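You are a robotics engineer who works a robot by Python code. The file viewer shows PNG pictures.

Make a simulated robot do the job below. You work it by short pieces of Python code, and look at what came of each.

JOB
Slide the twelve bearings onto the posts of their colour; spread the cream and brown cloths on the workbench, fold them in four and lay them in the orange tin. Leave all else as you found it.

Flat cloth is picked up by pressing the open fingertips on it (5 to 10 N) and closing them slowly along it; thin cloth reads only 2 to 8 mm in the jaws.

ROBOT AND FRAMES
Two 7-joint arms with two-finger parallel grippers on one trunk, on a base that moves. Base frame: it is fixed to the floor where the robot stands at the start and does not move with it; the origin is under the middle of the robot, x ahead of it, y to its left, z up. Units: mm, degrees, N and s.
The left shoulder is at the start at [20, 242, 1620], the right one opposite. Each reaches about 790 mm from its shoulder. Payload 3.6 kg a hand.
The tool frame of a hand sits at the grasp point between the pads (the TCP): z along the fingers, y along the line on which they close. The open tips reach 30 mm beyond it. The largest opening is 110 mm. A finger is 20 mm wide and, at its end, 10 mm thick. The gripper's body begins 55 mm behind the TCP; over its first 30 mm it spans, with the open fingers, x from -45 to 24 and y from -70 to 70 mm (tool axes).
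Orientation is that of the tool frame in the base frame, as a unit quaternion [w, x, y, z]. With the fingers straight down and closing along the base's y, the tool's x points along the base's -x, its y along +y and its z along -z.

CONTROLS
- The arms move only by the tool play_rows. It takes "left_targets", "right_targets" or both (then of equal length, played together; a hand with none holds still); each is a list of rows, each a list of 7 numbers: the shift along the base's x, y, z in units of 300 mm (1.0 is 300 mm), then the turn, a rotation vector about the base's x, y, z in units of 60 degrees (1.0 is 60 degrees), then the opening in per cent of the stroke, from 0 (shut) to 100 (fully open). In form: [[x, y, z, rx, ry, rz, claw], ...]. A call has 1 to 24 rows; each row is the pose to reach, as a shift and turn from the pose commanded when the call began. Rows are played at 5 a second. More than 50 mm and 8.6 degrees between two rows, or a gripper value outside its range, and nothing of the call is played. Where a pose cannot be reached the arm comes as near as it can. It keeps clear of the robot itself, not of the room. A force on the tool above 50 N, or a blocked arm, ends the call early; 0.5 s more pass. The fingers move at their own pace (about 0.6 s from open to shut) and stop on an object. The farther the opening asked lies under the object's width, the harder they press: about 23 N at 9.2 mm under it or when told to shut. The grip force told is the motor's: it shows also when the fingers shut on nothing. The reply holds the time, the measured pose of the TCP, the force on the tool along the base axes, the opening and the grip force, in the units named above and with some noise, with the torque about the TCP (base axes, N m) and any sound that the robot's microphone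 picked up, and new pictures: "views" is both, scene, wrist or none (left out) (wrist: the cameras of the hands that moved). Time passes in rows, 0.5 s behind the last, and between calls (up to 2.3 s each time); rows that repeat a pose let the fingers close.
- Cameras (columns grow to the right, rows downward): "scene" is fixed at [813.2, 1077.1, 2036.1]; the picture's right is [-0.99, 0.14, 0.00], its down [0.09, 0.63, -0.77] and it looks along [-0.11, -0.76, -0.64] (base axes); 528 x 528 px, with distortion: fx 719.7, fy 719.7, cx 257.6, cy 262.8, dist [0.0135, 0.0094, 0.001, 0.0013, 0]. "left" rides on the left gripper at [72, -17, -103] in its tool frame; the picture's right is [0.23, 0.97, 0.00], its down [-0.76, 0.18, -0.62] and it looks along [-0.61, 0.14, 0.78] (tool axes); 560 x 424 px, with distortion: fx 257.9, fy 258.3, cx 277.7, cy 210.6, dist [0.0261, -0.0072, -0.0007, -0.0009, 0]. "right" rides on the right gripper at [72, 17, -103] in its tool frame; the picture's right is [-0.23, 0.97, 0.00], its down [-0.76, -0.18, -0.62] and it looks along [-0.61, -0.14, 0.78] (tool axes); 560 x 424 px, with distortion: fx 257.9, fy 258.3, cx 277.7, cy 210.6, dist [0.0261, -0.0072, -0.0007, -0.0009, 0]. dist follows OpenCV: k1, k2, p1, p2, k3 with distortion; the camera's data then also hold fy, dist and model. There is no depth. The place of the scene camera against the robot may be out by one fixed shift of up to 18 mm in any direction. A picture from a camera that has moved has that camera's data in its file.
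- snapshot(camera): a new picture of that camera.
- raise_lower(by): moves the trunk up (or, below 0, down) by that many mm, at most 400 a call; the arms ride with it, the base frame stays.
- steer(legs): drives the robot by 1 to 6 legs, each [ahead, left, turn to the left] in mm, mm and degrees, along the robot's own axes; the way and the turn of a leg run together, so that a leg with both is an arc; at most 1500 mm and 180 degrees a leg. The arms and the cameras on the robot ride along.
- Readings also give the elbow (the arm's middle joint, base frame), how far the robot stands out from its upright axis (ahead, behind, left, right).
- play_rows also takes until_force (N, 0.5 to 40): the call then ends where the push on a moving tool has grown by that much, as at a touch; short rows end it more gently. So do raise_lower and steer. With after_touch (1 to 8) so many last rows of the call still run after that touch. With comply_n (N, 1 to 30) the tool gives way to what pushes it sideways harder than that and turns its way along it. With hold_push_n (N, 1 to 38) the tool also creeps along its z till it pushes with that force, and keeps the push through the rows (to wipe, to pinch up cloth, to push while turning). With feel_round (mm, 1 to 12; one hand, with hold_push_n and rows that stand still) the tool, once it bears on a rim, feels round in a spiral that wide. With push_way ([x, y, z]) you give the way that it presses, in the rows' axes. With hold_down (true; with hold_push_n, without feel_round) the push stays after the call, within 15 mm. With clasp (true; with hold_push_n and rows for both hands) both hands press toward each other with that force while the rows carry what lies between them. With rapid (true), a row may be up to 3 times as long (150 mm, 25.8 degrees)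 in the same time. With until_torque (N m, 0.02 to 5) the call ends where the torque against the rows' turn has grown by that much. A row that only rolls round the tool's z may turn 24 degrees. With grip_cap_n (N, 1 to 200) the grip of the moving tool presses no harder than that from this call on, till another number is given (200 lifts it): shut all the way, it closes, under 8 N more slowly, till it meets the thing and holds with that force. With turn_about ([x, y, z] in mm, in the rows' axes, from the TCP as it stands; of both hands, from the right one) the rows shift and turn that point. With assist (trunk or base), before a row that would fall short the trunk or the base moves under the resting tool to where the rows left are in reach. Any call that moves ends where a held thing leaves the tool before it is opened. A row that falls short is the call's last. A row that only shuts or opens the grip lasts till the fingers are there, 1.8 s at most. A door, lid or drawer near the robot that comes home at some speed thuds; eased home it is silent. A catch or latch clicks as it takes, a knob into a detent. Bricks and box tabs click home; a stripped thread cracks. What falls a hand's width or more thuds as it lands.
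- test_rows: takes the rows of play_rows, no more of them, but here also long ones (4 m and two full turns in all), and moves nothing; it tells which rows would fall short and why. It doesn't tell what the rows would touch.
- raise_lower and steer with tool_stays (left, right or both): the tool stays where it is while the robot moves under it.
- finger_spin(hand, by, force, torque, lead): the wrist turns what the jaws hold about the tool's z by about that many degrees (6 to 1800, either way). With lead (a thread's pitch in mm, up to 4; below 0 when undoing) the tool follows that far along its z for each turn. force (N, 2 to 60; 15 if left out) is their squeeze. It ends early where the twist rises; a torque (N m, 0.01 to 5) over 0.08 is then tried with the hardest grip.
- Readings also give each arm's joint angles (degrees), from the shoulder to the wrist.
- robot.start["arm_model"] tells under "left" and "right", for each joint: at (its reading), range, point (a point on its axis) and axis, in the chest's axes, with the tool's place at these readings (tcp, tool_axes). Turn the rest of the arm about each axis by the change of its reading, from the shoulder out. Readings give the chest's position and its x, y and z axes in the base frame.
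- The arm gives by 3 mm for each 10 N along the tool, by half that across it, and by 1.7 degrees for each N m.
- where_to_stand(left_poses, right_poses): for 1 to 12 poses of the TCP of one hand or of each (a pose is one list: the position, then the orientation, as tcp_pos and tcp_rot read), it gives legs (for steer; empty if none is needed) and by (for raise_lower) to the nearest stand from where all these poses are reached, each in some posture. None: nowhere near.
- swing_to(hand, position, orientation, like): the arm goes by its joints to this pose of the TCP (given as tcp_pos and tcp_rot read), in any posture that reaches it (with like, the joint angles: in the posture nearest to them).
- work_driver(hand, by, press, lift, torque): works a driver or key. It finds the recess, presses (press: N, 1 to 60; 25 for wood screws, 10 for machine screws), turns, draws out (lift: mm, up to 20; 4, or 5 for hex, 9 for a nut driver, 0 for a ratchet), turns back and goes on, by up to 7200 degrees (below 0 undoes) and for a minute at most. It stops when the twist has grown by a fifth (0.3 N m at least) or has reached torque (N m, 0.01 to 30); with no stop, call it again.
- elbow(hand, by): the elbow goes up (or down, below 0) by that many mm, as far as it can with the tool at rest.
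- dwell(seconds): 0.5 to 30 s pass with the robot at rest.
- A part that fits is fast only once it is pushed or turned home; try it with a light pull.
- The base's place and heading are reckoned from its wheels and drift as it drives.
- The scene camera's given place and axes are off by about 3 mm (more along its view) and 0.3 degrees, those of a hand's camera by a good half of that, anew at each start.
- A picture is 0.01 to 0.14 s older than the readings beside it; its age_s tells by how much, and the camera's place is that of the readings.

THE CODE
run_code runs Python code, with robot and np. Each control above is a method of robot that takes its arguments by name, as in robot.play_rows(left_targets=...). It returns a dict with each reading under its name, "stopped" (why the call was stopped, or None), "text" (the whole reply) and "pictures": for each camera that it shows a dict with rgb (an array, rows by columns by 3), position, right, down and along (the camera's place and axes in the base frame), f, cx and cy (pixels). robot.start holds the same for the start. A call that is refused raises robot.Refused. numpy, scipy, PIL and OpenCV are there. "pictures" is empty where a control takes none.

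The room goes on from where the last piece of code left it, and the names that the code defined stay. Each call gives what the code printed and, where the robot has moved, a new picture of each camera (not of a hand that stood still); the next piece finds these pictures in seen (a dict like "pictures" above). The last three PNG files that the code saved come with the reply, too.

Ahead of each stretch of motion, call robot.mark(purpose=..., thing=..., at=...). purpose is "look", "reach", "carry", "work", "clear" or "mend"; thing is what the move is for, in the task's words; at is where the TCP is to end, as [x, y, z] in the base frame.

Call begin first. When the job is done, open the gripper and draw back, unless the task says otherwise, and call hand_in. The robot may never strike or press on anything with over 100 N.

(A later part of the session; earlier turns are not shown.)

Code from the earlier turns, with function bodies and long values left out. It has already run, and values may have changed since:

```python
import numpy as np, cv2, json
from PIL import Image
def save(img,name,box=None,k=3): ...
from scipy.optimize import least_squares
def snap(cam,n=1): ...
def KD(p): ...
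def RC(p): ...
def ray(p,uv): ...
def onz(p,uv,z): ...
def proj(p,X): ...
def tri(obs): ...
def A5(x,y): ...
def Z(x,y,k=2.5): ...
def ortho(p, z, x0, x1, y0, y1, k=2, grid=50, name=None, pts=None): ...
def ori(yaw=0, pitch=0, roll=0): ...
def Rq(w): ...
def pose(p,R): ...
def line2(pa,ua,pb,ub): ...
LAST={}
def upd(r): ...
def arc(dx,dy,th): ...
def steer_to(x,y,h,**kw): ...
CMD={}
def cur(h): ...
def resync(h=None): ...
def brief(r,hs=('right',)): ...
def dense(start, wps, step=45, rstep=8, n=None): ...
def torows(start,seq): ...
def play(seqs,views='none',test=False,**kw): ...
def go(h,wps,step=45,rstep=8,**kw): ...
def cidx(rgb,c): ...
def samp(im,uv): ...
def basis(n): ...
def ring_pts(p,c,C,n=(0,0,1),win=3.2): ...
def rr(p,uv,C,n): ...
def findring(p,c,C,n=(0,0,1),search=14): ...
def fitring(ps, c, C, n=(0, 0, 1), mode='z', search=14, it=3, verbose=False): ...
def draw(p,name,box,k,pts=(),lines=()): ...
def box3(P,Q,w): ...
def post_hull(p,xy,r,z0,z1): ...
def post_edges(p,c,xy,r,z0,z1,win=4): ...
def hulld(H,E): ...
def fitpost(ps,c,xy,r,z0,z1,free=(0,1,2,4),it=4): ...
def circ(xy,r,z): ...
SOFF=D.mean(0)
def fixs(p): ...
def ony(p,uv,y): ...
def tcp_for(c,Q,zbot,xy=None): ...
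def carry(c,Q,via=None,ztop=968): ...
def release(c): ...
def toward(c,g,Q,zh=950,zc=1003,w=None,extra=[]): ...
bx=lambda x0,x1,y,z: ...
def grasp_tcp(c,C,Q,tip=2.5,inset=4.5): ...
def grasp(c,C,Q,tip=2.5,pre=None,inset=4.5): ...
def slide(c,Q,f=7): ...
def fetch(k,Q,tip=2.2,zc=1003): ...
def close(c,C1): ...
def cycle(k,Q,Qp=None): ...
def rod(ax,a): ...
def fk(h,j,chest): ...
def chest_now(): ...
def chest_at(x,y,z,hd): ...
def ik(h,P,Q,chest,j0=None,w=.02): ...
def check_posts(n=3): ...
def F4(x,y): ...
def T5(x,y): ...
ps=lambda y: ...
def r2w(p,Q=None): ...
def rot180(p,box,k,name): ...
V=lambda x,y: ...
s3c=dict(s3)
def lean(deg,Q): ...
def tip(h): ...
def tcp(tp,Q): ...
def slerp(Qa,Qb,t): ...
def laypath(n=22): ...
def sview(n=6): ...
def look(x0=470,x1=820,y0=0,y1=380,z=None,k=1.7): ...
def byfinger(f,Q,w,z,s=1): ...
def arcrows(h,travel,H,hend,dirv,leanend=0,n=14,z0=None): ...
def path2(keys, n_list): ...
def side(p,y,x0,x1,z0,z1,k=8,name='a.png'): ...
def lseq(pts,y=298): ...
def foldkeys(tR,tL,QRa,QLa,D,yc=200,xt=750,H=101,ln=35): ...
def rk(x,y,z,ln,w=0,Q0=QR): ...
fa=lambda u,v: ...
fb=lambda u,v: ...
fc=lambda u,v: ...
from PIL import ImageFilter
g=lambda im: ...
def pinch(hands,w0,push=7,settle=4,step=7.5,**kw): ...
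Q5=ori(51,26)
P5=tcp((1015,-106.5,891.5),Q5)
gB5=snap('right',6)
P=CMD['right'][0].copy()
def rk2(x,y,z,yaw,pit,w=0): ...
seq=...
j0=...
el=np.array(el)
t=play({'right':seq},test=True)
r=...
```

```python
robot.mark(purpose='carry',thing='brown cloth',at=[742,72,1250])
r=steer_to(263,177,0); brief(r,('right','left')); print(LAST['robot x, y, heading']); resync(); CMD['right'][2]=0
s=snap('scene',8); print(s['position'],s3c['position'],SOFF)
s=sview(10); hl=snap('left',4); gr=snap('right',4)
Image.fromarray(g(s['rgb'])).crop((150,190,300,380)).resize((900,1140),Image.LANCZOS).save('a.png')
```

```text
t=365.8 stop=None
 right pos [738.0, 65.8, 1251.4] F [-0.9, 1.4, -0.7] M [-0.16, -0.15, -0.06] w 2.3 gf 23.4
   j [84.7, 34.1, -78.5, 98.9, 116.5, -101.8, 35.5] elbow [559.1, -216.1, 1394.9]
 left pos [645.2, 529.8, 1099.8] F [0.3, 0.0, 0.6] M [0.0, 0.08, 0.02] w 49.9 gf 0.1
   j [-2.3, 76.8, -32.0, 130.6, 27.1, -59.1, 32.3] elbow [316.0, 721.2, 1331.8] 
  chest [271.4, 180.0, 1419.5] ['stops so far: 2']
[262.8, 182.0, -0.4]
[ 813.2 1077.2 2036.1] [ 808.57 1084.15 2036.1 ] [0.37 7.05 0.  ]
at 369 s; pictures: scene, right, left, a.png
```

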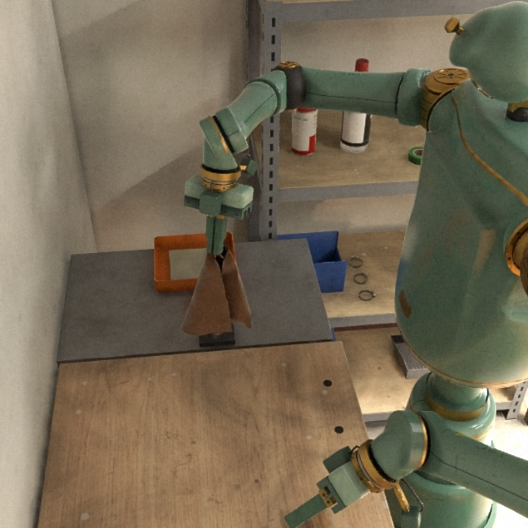

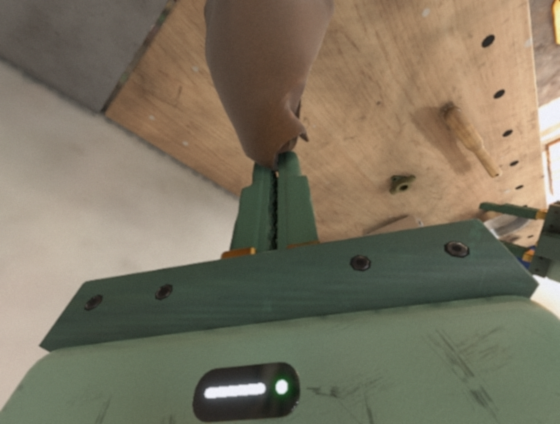

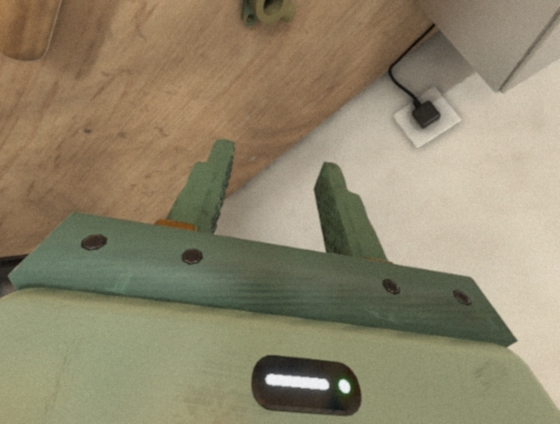

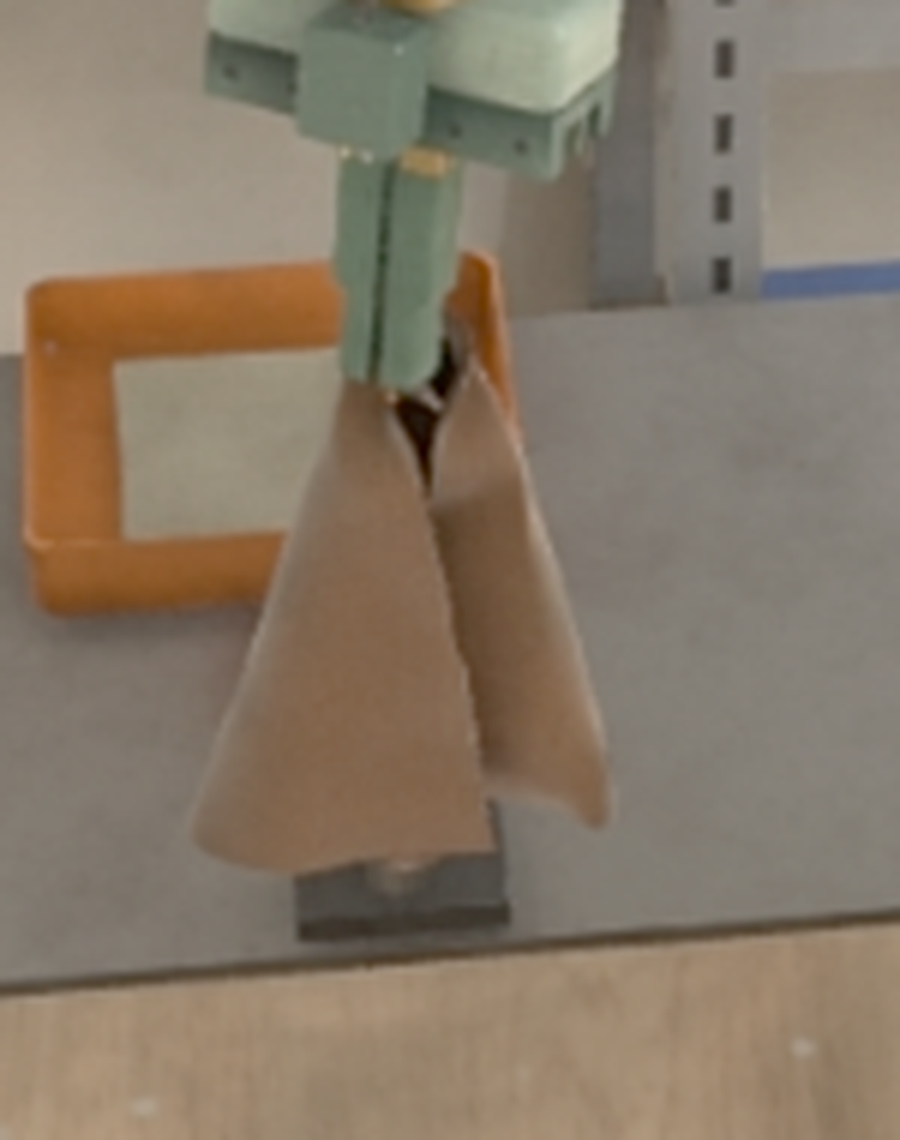

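```python
tp=tip('right'); print('tip',tp, proj(s,tp+[0,0,0]), 'seen tip px',(150+378/6-.5,190+385/6-.5))
# earlier view, moved with the hand
Pb=np.array([651.3,227.8,1250.]); Qb_=ori(96.2,15); Pn,Qn=cur('right'); dR=Qn*Qb_.inv()
sb=dict(s); pos=np.array(snap('scene')['position'])+SOFF+[3,6,0]
sb['position']=Pn+dR.apply(pos-Pb)
for k_ in('right','down','along'): sb[k_]=dR.apply(s[k_])
print('tip in earlier',proj(sb,tp))
for nm,a,b in (('E1 corner',(232,331.3),(291,380)),('E2 tip',(249.5,327.3),(305,364)),('lobe',(182,329),(241,403))):
    X,e=tri([(s,np.array(a,float)),(sb,np.array(b,float))]); print(nm,X.round(0),e,'dist',np.linalg.norm(X-tp).round(0))
Image.fromarray(g(gr['rgb'])).crop((150,0,400,200)).resize((1000,800),Image.LANCZOS).save('a.png')
```

```text
tip [ 741.73   72.11 1222.31] [214.84 249.88] seen tip px (212.5, 253.66666666666669)
tip in earlier [283.87 304.22]
E1 corner [ 715.   71. 1011.] [array([ 0.3, -0.8]), array([0.1, 0.9])] dist 213.0
E2 tip [ 679.   73. 1024.] [array([ 0.8, -2.4]), array([0.4, 2.7])] dist 208.0
lobe [ 813.   38. 1001.] [array([ 0.4, -1.1]), array([0.2, 1.4])] dist 235.0
at 369 s; pictures: a.png
```

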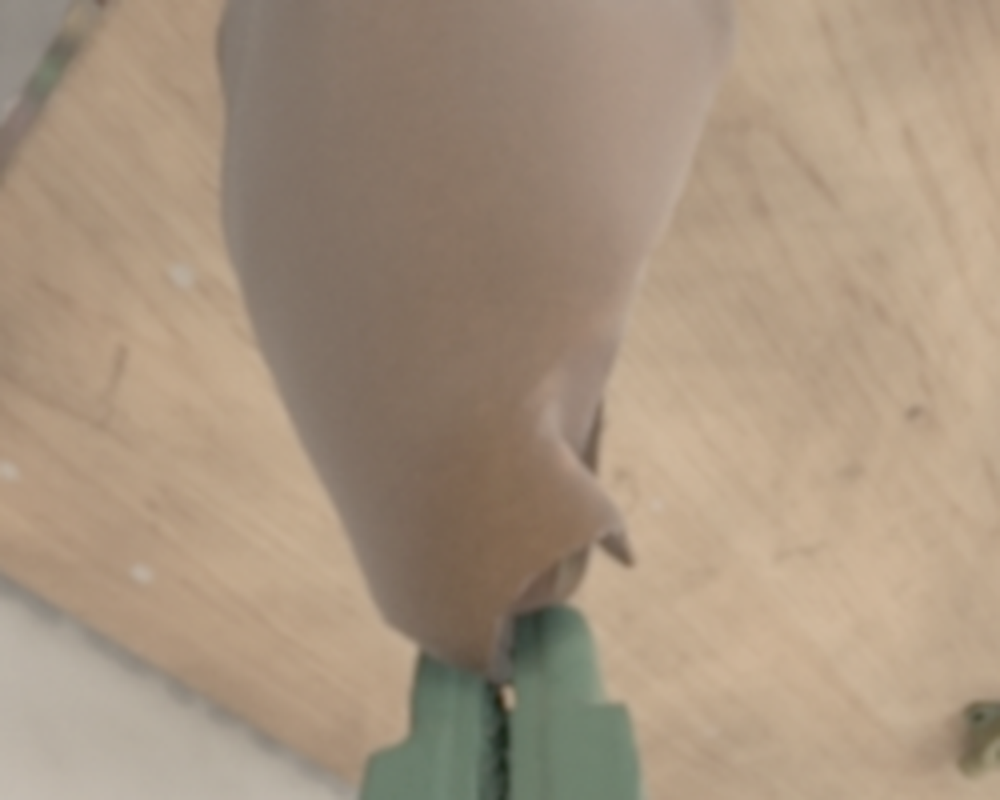

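```python
sr=dense(CMD['right'],[rk2(770,150,1245,45,15)],step=9)
sl=dense(CMD['left'],[rk2(672,232,1042,-45,80,44)],step=30)
print(len(sr),len(sl))
t=play({'right':sr,'left':sl},test=True)
if 'every row' in t['text']:
    robot.mark(purpose='reach',thing='brown cloth',at=[735,170,1045])
    r=play({'right':sr,'left':sl}); brief(r,('right','left'))
s=sview(10); hl=snap('left',6)
a=np.array(Image.fromarray(g(s['rgb'])).crop((140,240,290,420)).resize((833,1000),Image.LANCZOS))
b=np.array(Image.fromarray(g(hl['rgb'])).crop((140,0,440,260)).resize((1154,1000),Image.LANCZOS).rotate(180))
Image.fromarray(np.hstack([a,b])).save('a.png'); print(hl['position'])
```

```text
10 10
TEST 10 every row is in reach
t=371.9 stop=None
 right pos [764.4, 143.6, 1274.1] F [-0.9, 1.7, -1.3] M [-0.2, -0.16, -0.07] w 2.3 gf 23.4
   j [90.5, 19.4, -82.2, 87.1, 114.7, -100.8, 52.9] elbow [590.9, -142.0, 1420.0]
 left pos [650.7, 252.3, 1047.7] F [1.1, 0.1, 0.9] M [0.08, 0.08, -0.08] w 43.7 gf 0.0
   j [0.3, 33.7, -43.0, 106.0, 4.9, -2.0, 20.1] elbow [313.0, 577.1, 1149.0] 
  chest [271.1, 179.4, 1419.6] ["left joints allow a turn about the tool's z of: [330.0, -230.0]", "right joints allow a turn about the tool's z of: [160.0, -250.0]", 'stops so far: 2']
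[557.4 320.8 994.4]
at 375 s; pictures: scene, right, left, a.png
```

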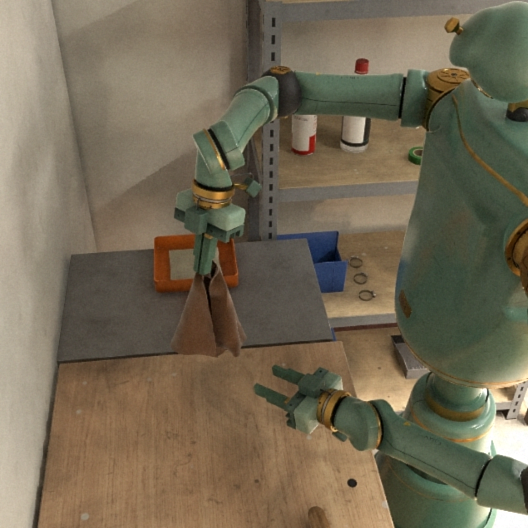

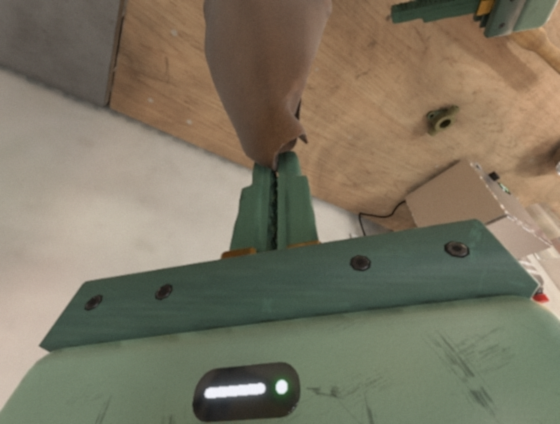

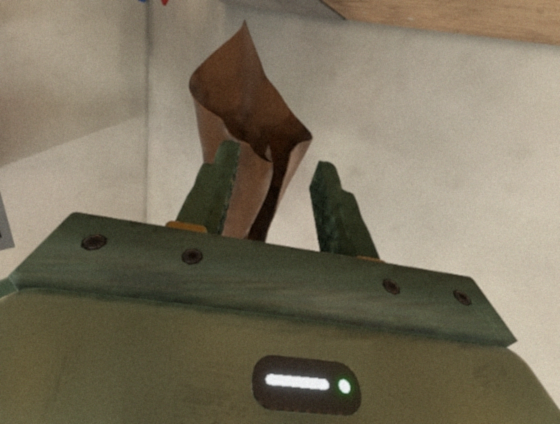

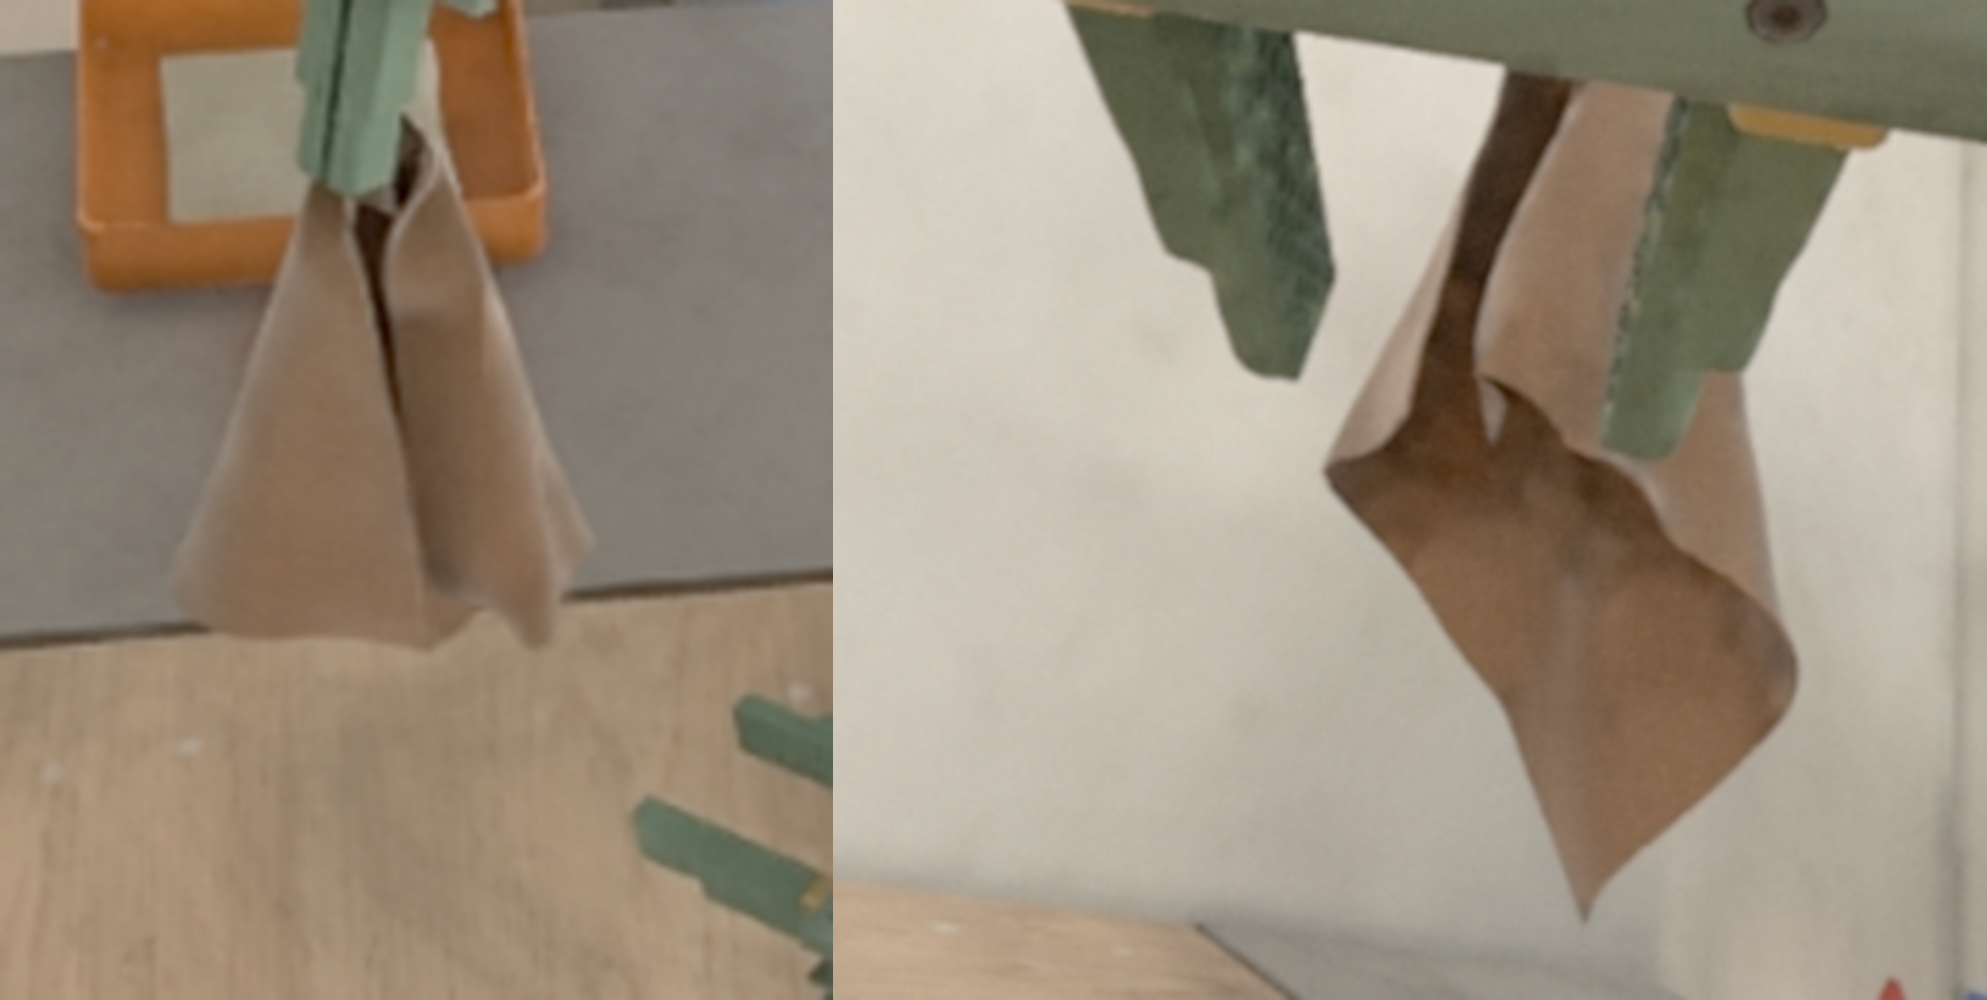

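```python
fs=lambda u,v:np.array([140+u/5.555-.5,240+v/5.555-.5]); fl_=lambda u,v:np.array([440-(u-833)/3.847-.5,260-v/3.847-.5])
Pl_,Ql_=cur('left')
ft=[Pl_+Ql_.apply([0,sg*27,30]) for sg in(-1,1)]
print('pred',proj(s,np.array(ft)),'seen',fs(738,710),fs(637,820))
Pr_,Qr_=cur('right'); print('right tip pred',proj(s,Pr_+Qr_.apply([-10,0,30])),'seen',fs(325,188))
def res(d):
    q=dict(s); q['position']=s['position']+[d[0],d[1],0]
    return np.r_[(proj(q,np.array(ft))-[fs(738,710),fs(637,820)]).ravel()]
d=least_squares(res,[0,0]).x; print('shift',d); sL=dict(s); sL['position']=s['position']+[d[0],d[1],0]
pts={'E1 corner':((428,650),(1410,416)),'E1 lobe':((173,590),(1328,470)),'E2 arch':((470,603),(1490,377)),'E2 lobe':((540,648),(1660,520)),'E2 far':((592,545),(1797,670))}
for k_,(a,b) in pts.items():
    X,e=tri([(sL,fs(*a)),(hl,fl_(*b))]); print(k_,X.round(0),e,'dist',np.linalg.norm(X-tip('right')).round(0))
ov=Image.fromarray(g(s['rgb'])).crop((140,240,290,420)).resize((833,1000),Image.LANCZOS); ov=np.array(ov)
for b,c in (((1410,416),(255,0,0)),((1495,440),(0,255,0)),((1490,377),(0,0,255)),((1585,920),(255,255,0)),((1385,445),(255,0,255)),((1565,445),(0,255,255))):
    d_=ray(hl,fl_(*b)); P_=hl['position']+np.arange(180,360,10)[:,None]*d_
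    for t_,uv in zip(range(180,360,10),proj(sL,P_)):
        cv2.circle(ov,(int((uv[0]+.5-140)*5.555),int((uv[1]+.5-240)*5.555)),4 if t_%50==0 else 2,c,-1)
Image.fromarray(ov).save('a.png')
```

```text
pred [[274.6  369.74]
 [256.88 388.19]] seen [272.35 367.31] [254.17 387.11]
right tip pred [198.41 270.83] seen [198.01 273.34]
shift [-3.82  4.67]
E1 corner [ 750.  179. 1055.] [array([ 0.3, -0.5]), array([ 1.1, -0.5])] dist 194.0
E1 lobe [ 834.  142. 1055.] [array([-0.2,  0.3]), array([-0.5,  0.2])] dist 201.0
E2 arch [ 735.  171. 1066.] [array([ 0.5, -0.7]), array([ 1.5, -0.6])] dist 183.0
E2 lobe [ 703.  156. 1035.] [array([ 4.2, -4.8]), array([14., -5.])] dist 221.0
E2 far [ 687.  108. 1021.] [array([ 0.1, -0.1]), array([ 0.4, -0.1])] dist 242.0
at 375 s; pictures: a.png
```

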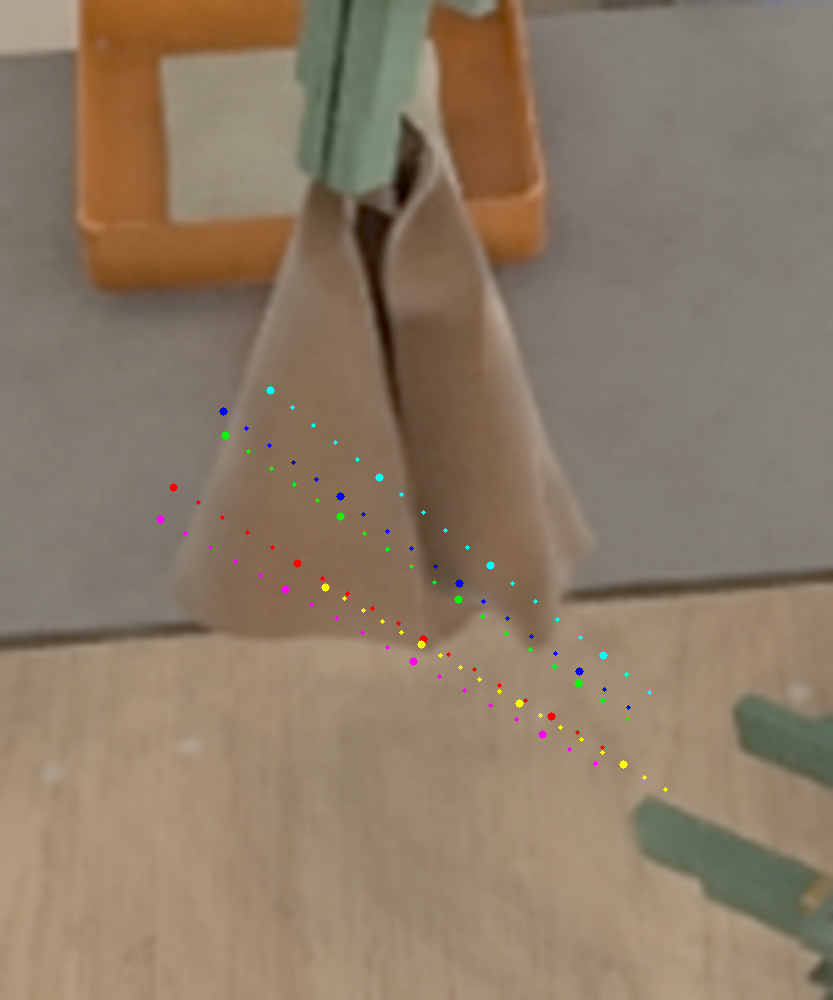

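```python
Qg=ori(-30,80); zt=Qg.apply([0,0,1]); yt=Qg.apply([0,1,0]); xt=Qg.apply([1,0,0])
Cn=np.array([751,178,1056.])
def ltip(depth,lat,C=None): return (Cn if C is None else C)+zt*depth-xt*15+yt*lat
sl=dense(CMD['left'],[(tcp(ltip(-26,16),Qg),Qg,36)],step=22)
t=play({'left':sl},test=True)
if 'every row' in t['text']:
    robot.mark(purpose='reach',thing='brown cloth',at=list(tcp(ltip(22,0),Qg)))
    r=play({'left':sl}); brief(r,('left',))
hl0=hl; s=sview(10); s['position']=sL['position']; hl=snap('left',6)
a=np.array(Image.fromarray(g(s['rgb'])).crop((140,240,290,420)).resize((833,1000),Image.LANCZOS))
b=np.array(Image.fromarray(g(hl['rgb'])).crop((140,0,440,260)).resize((1154,1000),Image.LANCZOS).rotate(180))
def mk(b,P,c):
    uv=proj(hl,np.array(P,float)); cv2.drawMarker(b,(int((440-uv[0]-.5)*3.847),int((260-uv[1]-.5)*3.847)),c,0,14,1)
b=np.ascontiguousarray(b); mk(b,Cn,(255,0,0))
for dp in(0,22):
    for lat in(-2,-12): mk(b,ltip(dp,lat),(0,255,255))
Image.fromarray(np.hstack([a,b])).save('a.png')
```

```text
TEST 4 every row is in reach
t=376.0 stop=None
 left pos [712.6, 218.0, 1080.3] F [1.4, 0.5, 0.9] M [0.05, 0.11, -0.14] w 35.9 gf 0.1
   j [-0.7, 12.0, -31.9, 104.5, -0.5, -19.7, 19.8] elbow [308.7, 471.0, 1110.0] 
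  chest [270.7, 180.1, 1419.6] ["left joints allow a turn about the tool's z of: [340.0, -90.0]", 'stops so far: 2']
at 378 s; pictures: scene, left, a.png
```

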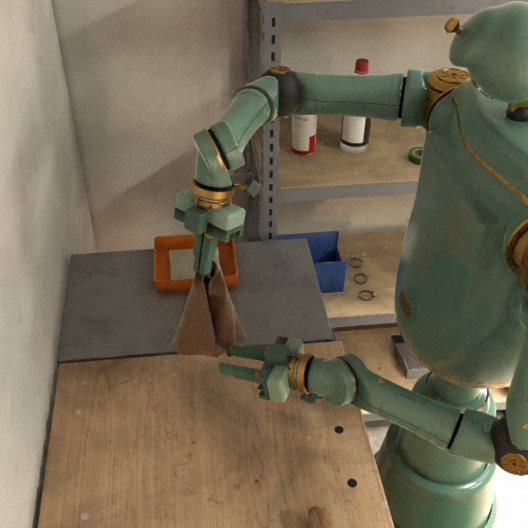

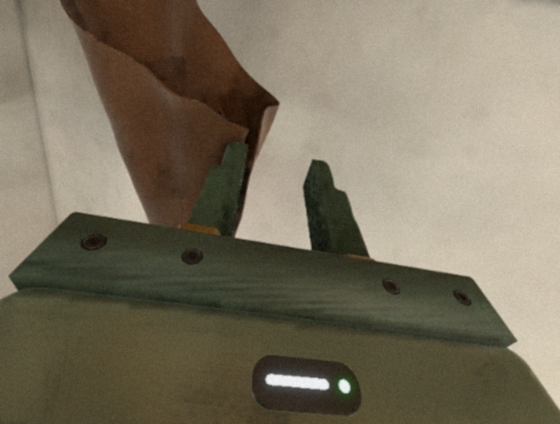

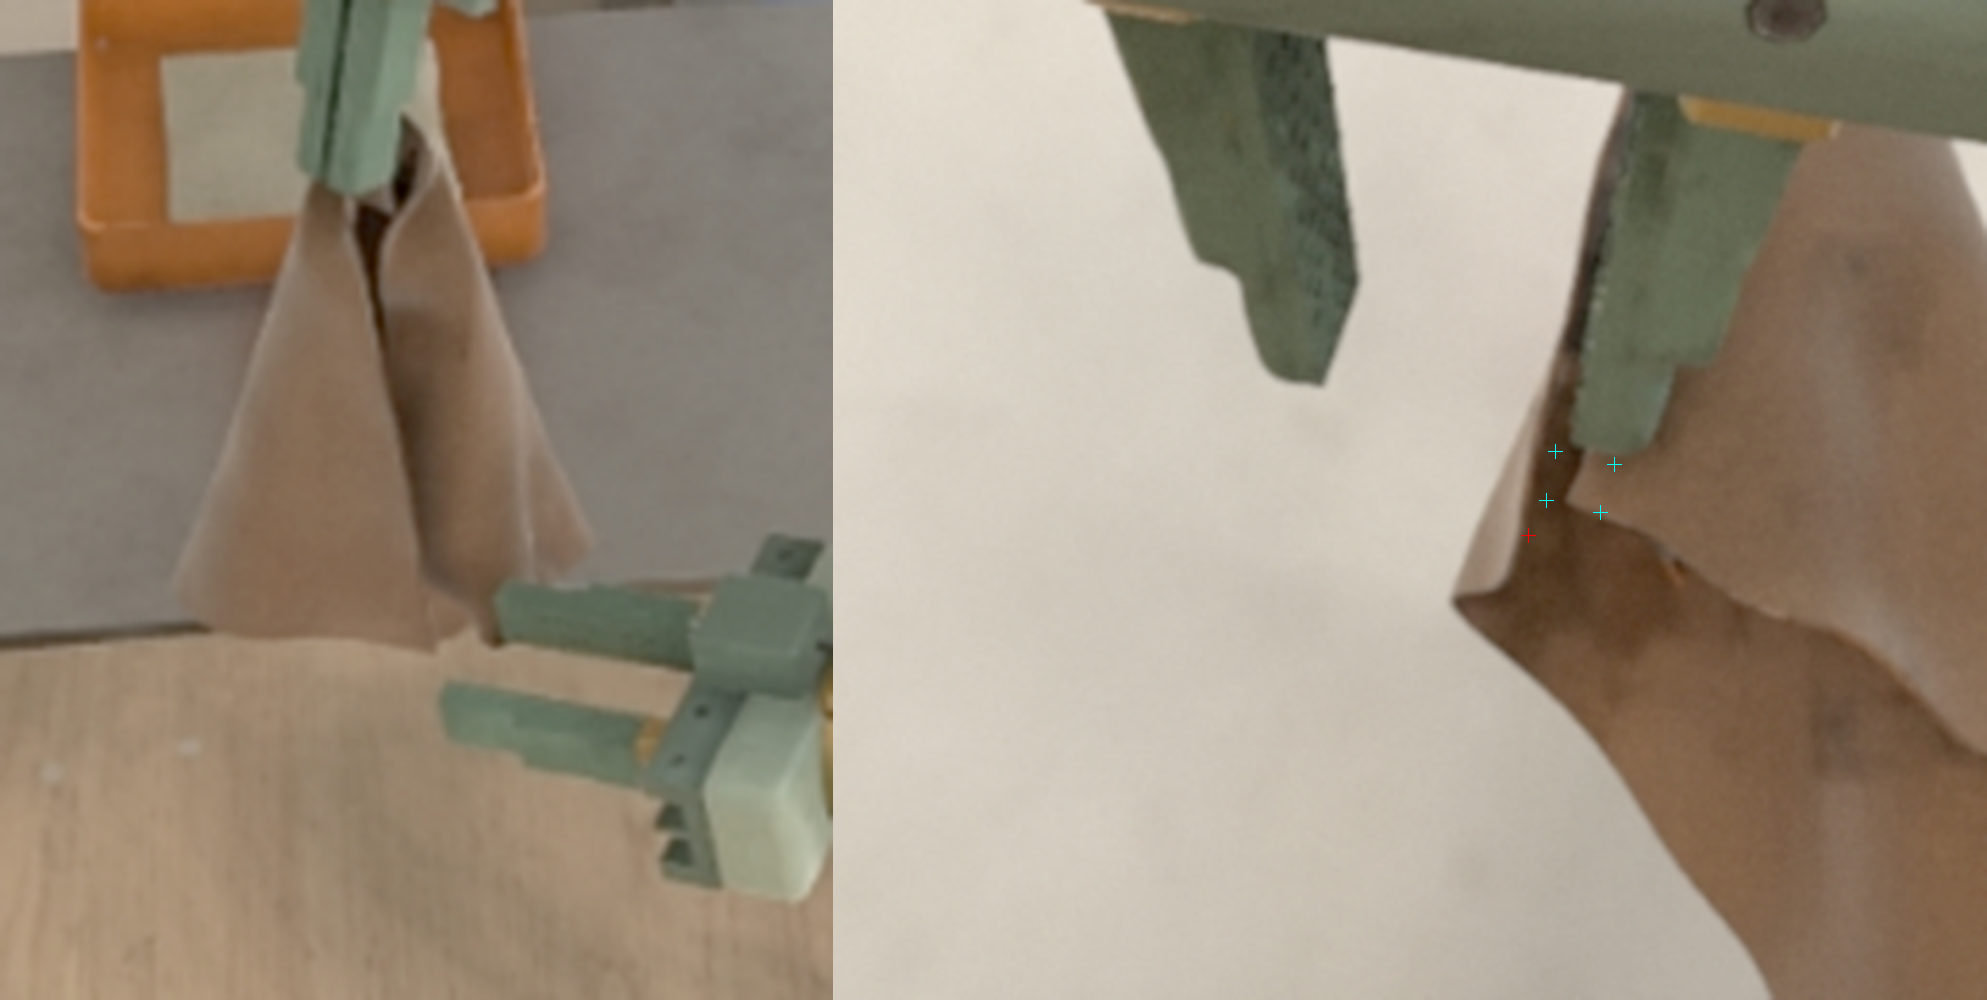

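```python
hl=snap('left',14); s=sview(16); s['position']=sL['position']
b=Image.fromarray(g(hl['rgb'])).crop((200,70,320,190)).resize((960,960),Image.LANCZOS).rotate(180).filter(ImageFilter.UnsharpMask(8,120,0))
a=np.array(Image.fromarray(g(s['rgb'])).crop((190,315,250,375)).resize((960,960),Image.LANCZOS).filter(ImageFilter.UnsharpMask(14,120,0)))
for bb,c in (((1520,550),(255,0,0)),((1505,585),(0,255,0)),((1568,500),(0,0,255)),((1680,578),(255,255,0))):
    d_=ray(hl,fl_(*bb)); T_=np.arange(120,260,10); P_=hl['position']+T_[:,None]*d_
    for t_,uv in zip(T_,proj(sL,P_)):
        cv2.circle(a,(int((uv[0]+.5-190)*16),int((uv[1]+.5-315)*16)),6 if t_%50==0 else 3,c,-1)
    print(bb,[ (hl['position']+t_*d_).round(0) for t_ in(150,175,200)])
Image.fromarray(np.hstack([a,np.array(b)])).save('a.png')
```

```text
(1520, 550) [array([ 735.,  188., 1051.]), array([ 757.,  176., 1055.]), array([ 778.,  164., 1058.])]
(1505, 585) [array([ 736.,  189., 1046.]), array([ 758.,  177., 1049.]), array([ 780.,  165., 1052.])]
(1568, 500) [array([ 731.,  184., 1059.]), array([ 752.,  171., 1064.]), array([ 773.,  159., 1069.])]
(1680, 578) [array([ 723.,  170., 1052.]), array([ 742.,  155., 1056.]), array([ 762.,  139., 1060.])]
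at 378 s; pictures: a.png
```

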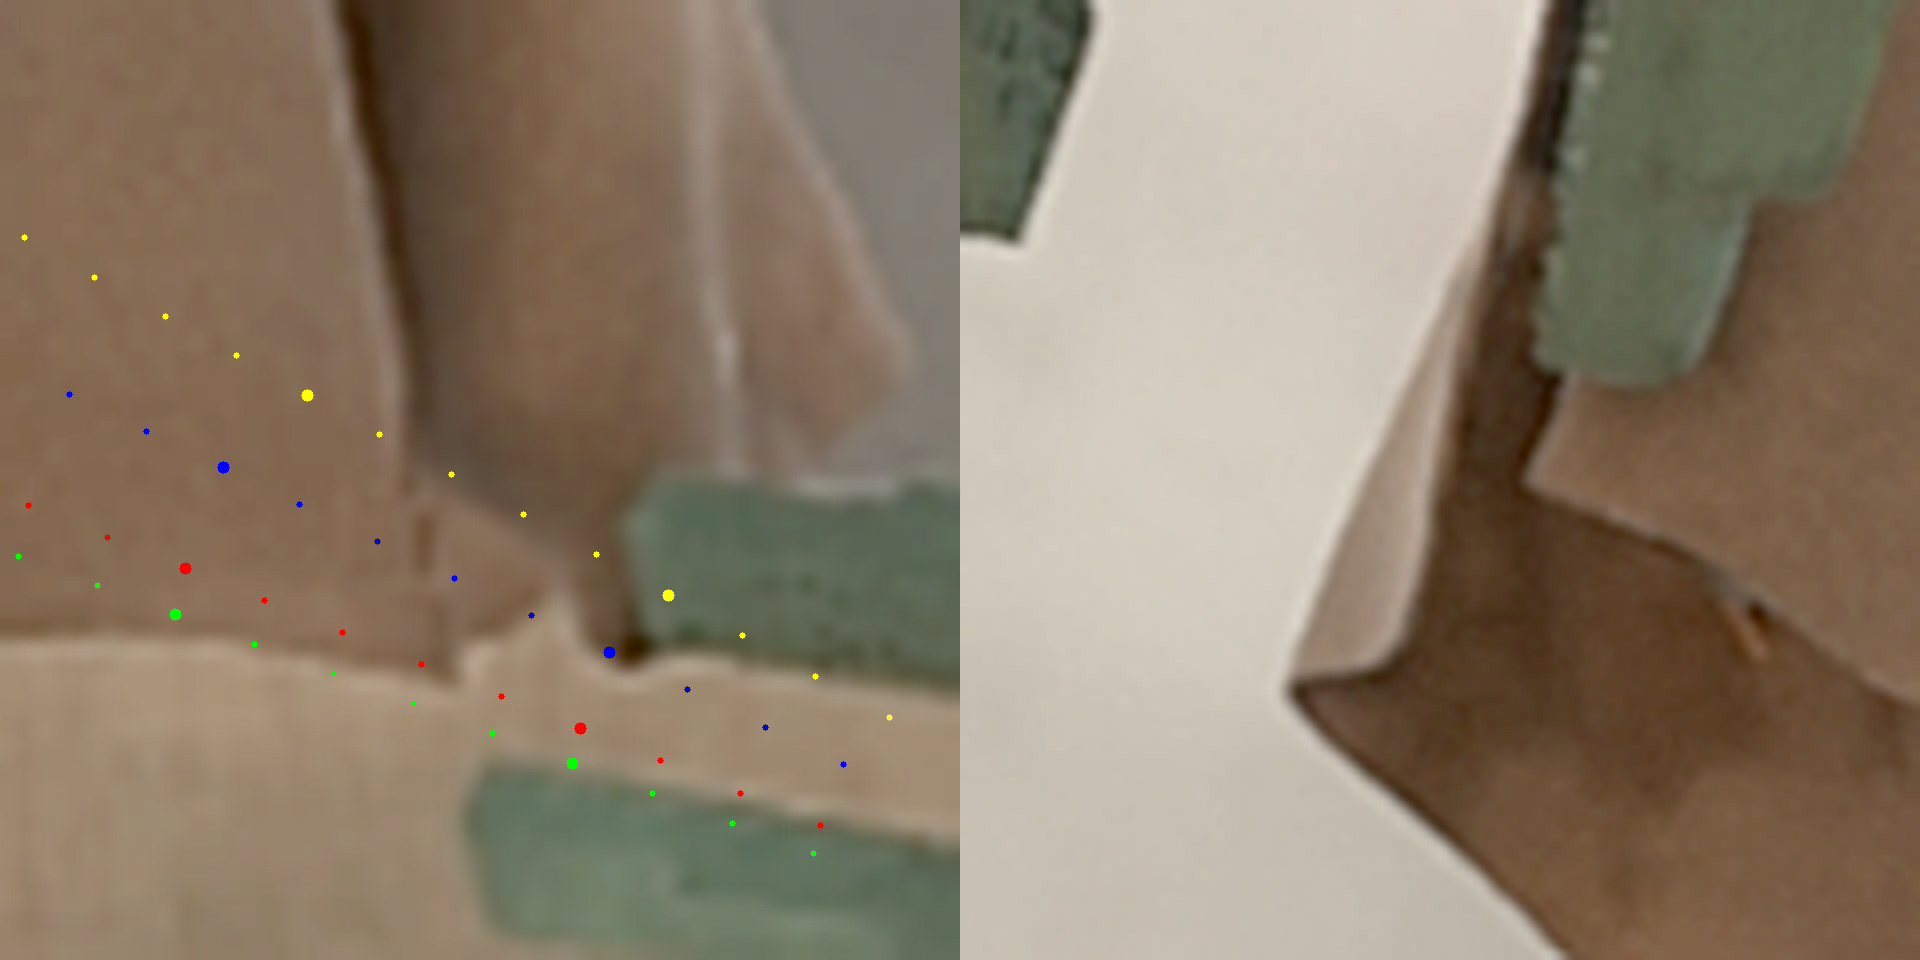

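```python
Qg=ori(-45,80); zt=Qg.apply([0,0,1]); yt=Qg.apply([0,1,0]); xt=Qg.apply([1,0,0])
Cn=np.array([748,181,1053.])
# pose of the hand for a given depth of the tips and place of the inner pad
def lg(depth,pad,w=36): return (tcp(ltip(depth,pad+w/2),Qg),Qg,w)
sl=dense(CMD['left'],[lg(-28,-1.5)],rstep=7.6)+[lg(-16,-1.8),lg(-4,-2.2),lg(8,-2.5),lg(22,-2.5)]
t=play({'left':sl},test=True)
if 'every row' in t['text']:
    robot.mark(purpose='reach',thing='brown cloth',at=list(sl[-1][0]))
    r=play({'left':sl}); brief(r,('left',))
def two():
    global hl,s
    hl=snap('left',8); s=sview(10); s['position']=sL['position']
    b=Image.fromarray(g(hl['rgb'])).crop((180,50,380,250)).resize((960,960),Image.LANCZOS).rotate(180)
    a=Image.fromarray(g(s['rgb'])).crop((160,280,270,390)).resize((960,960),Image.LANCZOS)
    Image.fromarray(np.hstack([np.array(a),np.array(b)])).save('a.png')
two()
```

```text
TEST 6 every row is in reach
t=379.3 stop=None
 left pos [754.6, 195.0, 1069.8] F [1.3, 0.7, 1.1] M [0.09, 0.12, -0.17] w 35.9 gf 0.0
   j [21.8, 23.8, -51.7, 90.0, 13.9, -6.8, 20.5] elbow [415.2, 524.1, 1150.1] 
  chest [270.7, 179.9, 1419.6] ["left joints allow a turn about the tool's z of: [340.0, -230.0]", 'stops so far: 2']
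at 381 s; pictures: scene, left, a.png
```

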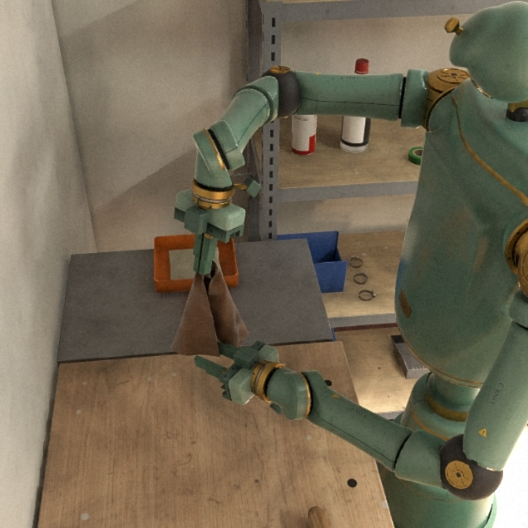

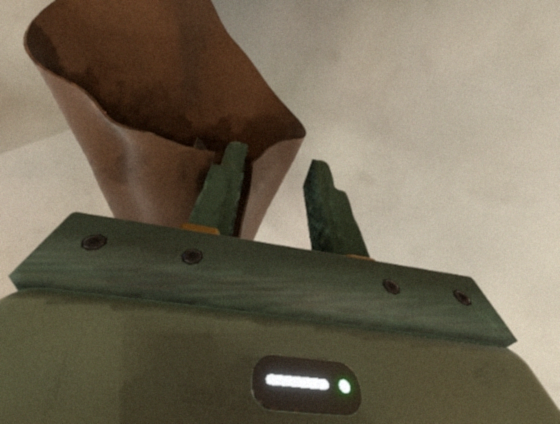

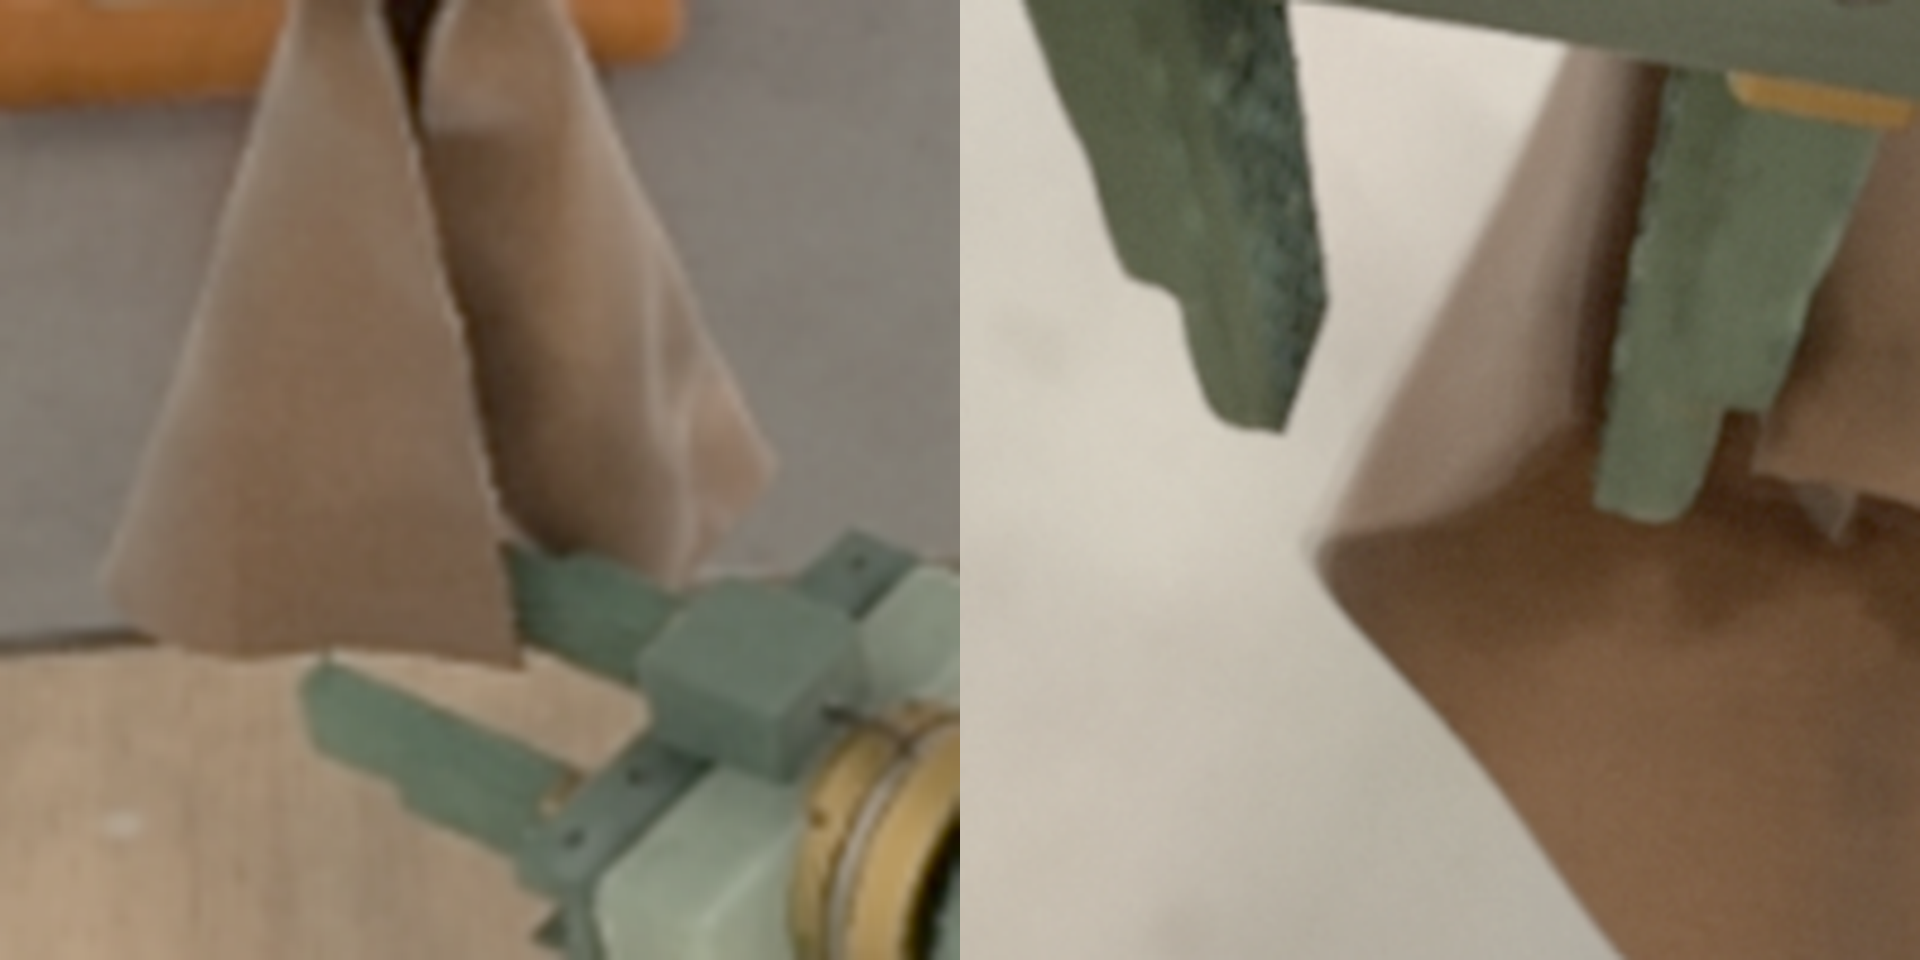

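```python
sl=[(tcp(ltip(23,9),Qg),Qg,18),(tcp(ltip(23,5),Qg),Qg,0),(tcp(ltip(23,5),Qg),Qg,0)]
robot.mark(purpose='reach',thing='brown cloth',at=list(sl[-1][0]))
r=play({'left':sl},grip_cap_n=22); brief(r,('left','right'))
two()
```

```text
t=382.0 stop=None
 left pos [747.6, 186.9, 1070.2] F [1.7, 0.2, 0.6] M [0.05, 0.08, -0.17] w 2.0 gf 22.7
   j [20.3, 22.6, -50.9, 91.0, 13.2, -8.1, 20.2] elbow [408.8, 519.1, 1145.0]
 right pos [763.8, 144.2, 1274.1] F [-1.0, 1.3, -1.1] M [-0.14, -0.16, -0.06] w 2.3 gf 23.1
   j [90.5, 19.4, -82.2, 87.2, 114.7, -100.9, 53.0] elbow [591.0, -142.0, 1421.1] 
  chest [271.0, 179.2, 1419.5] ["left joints allow a turn about the tool's z of: [340.0, -200.0]", 'stops so far: 2']
at 384 s; pictures: scene, left, a.png
```

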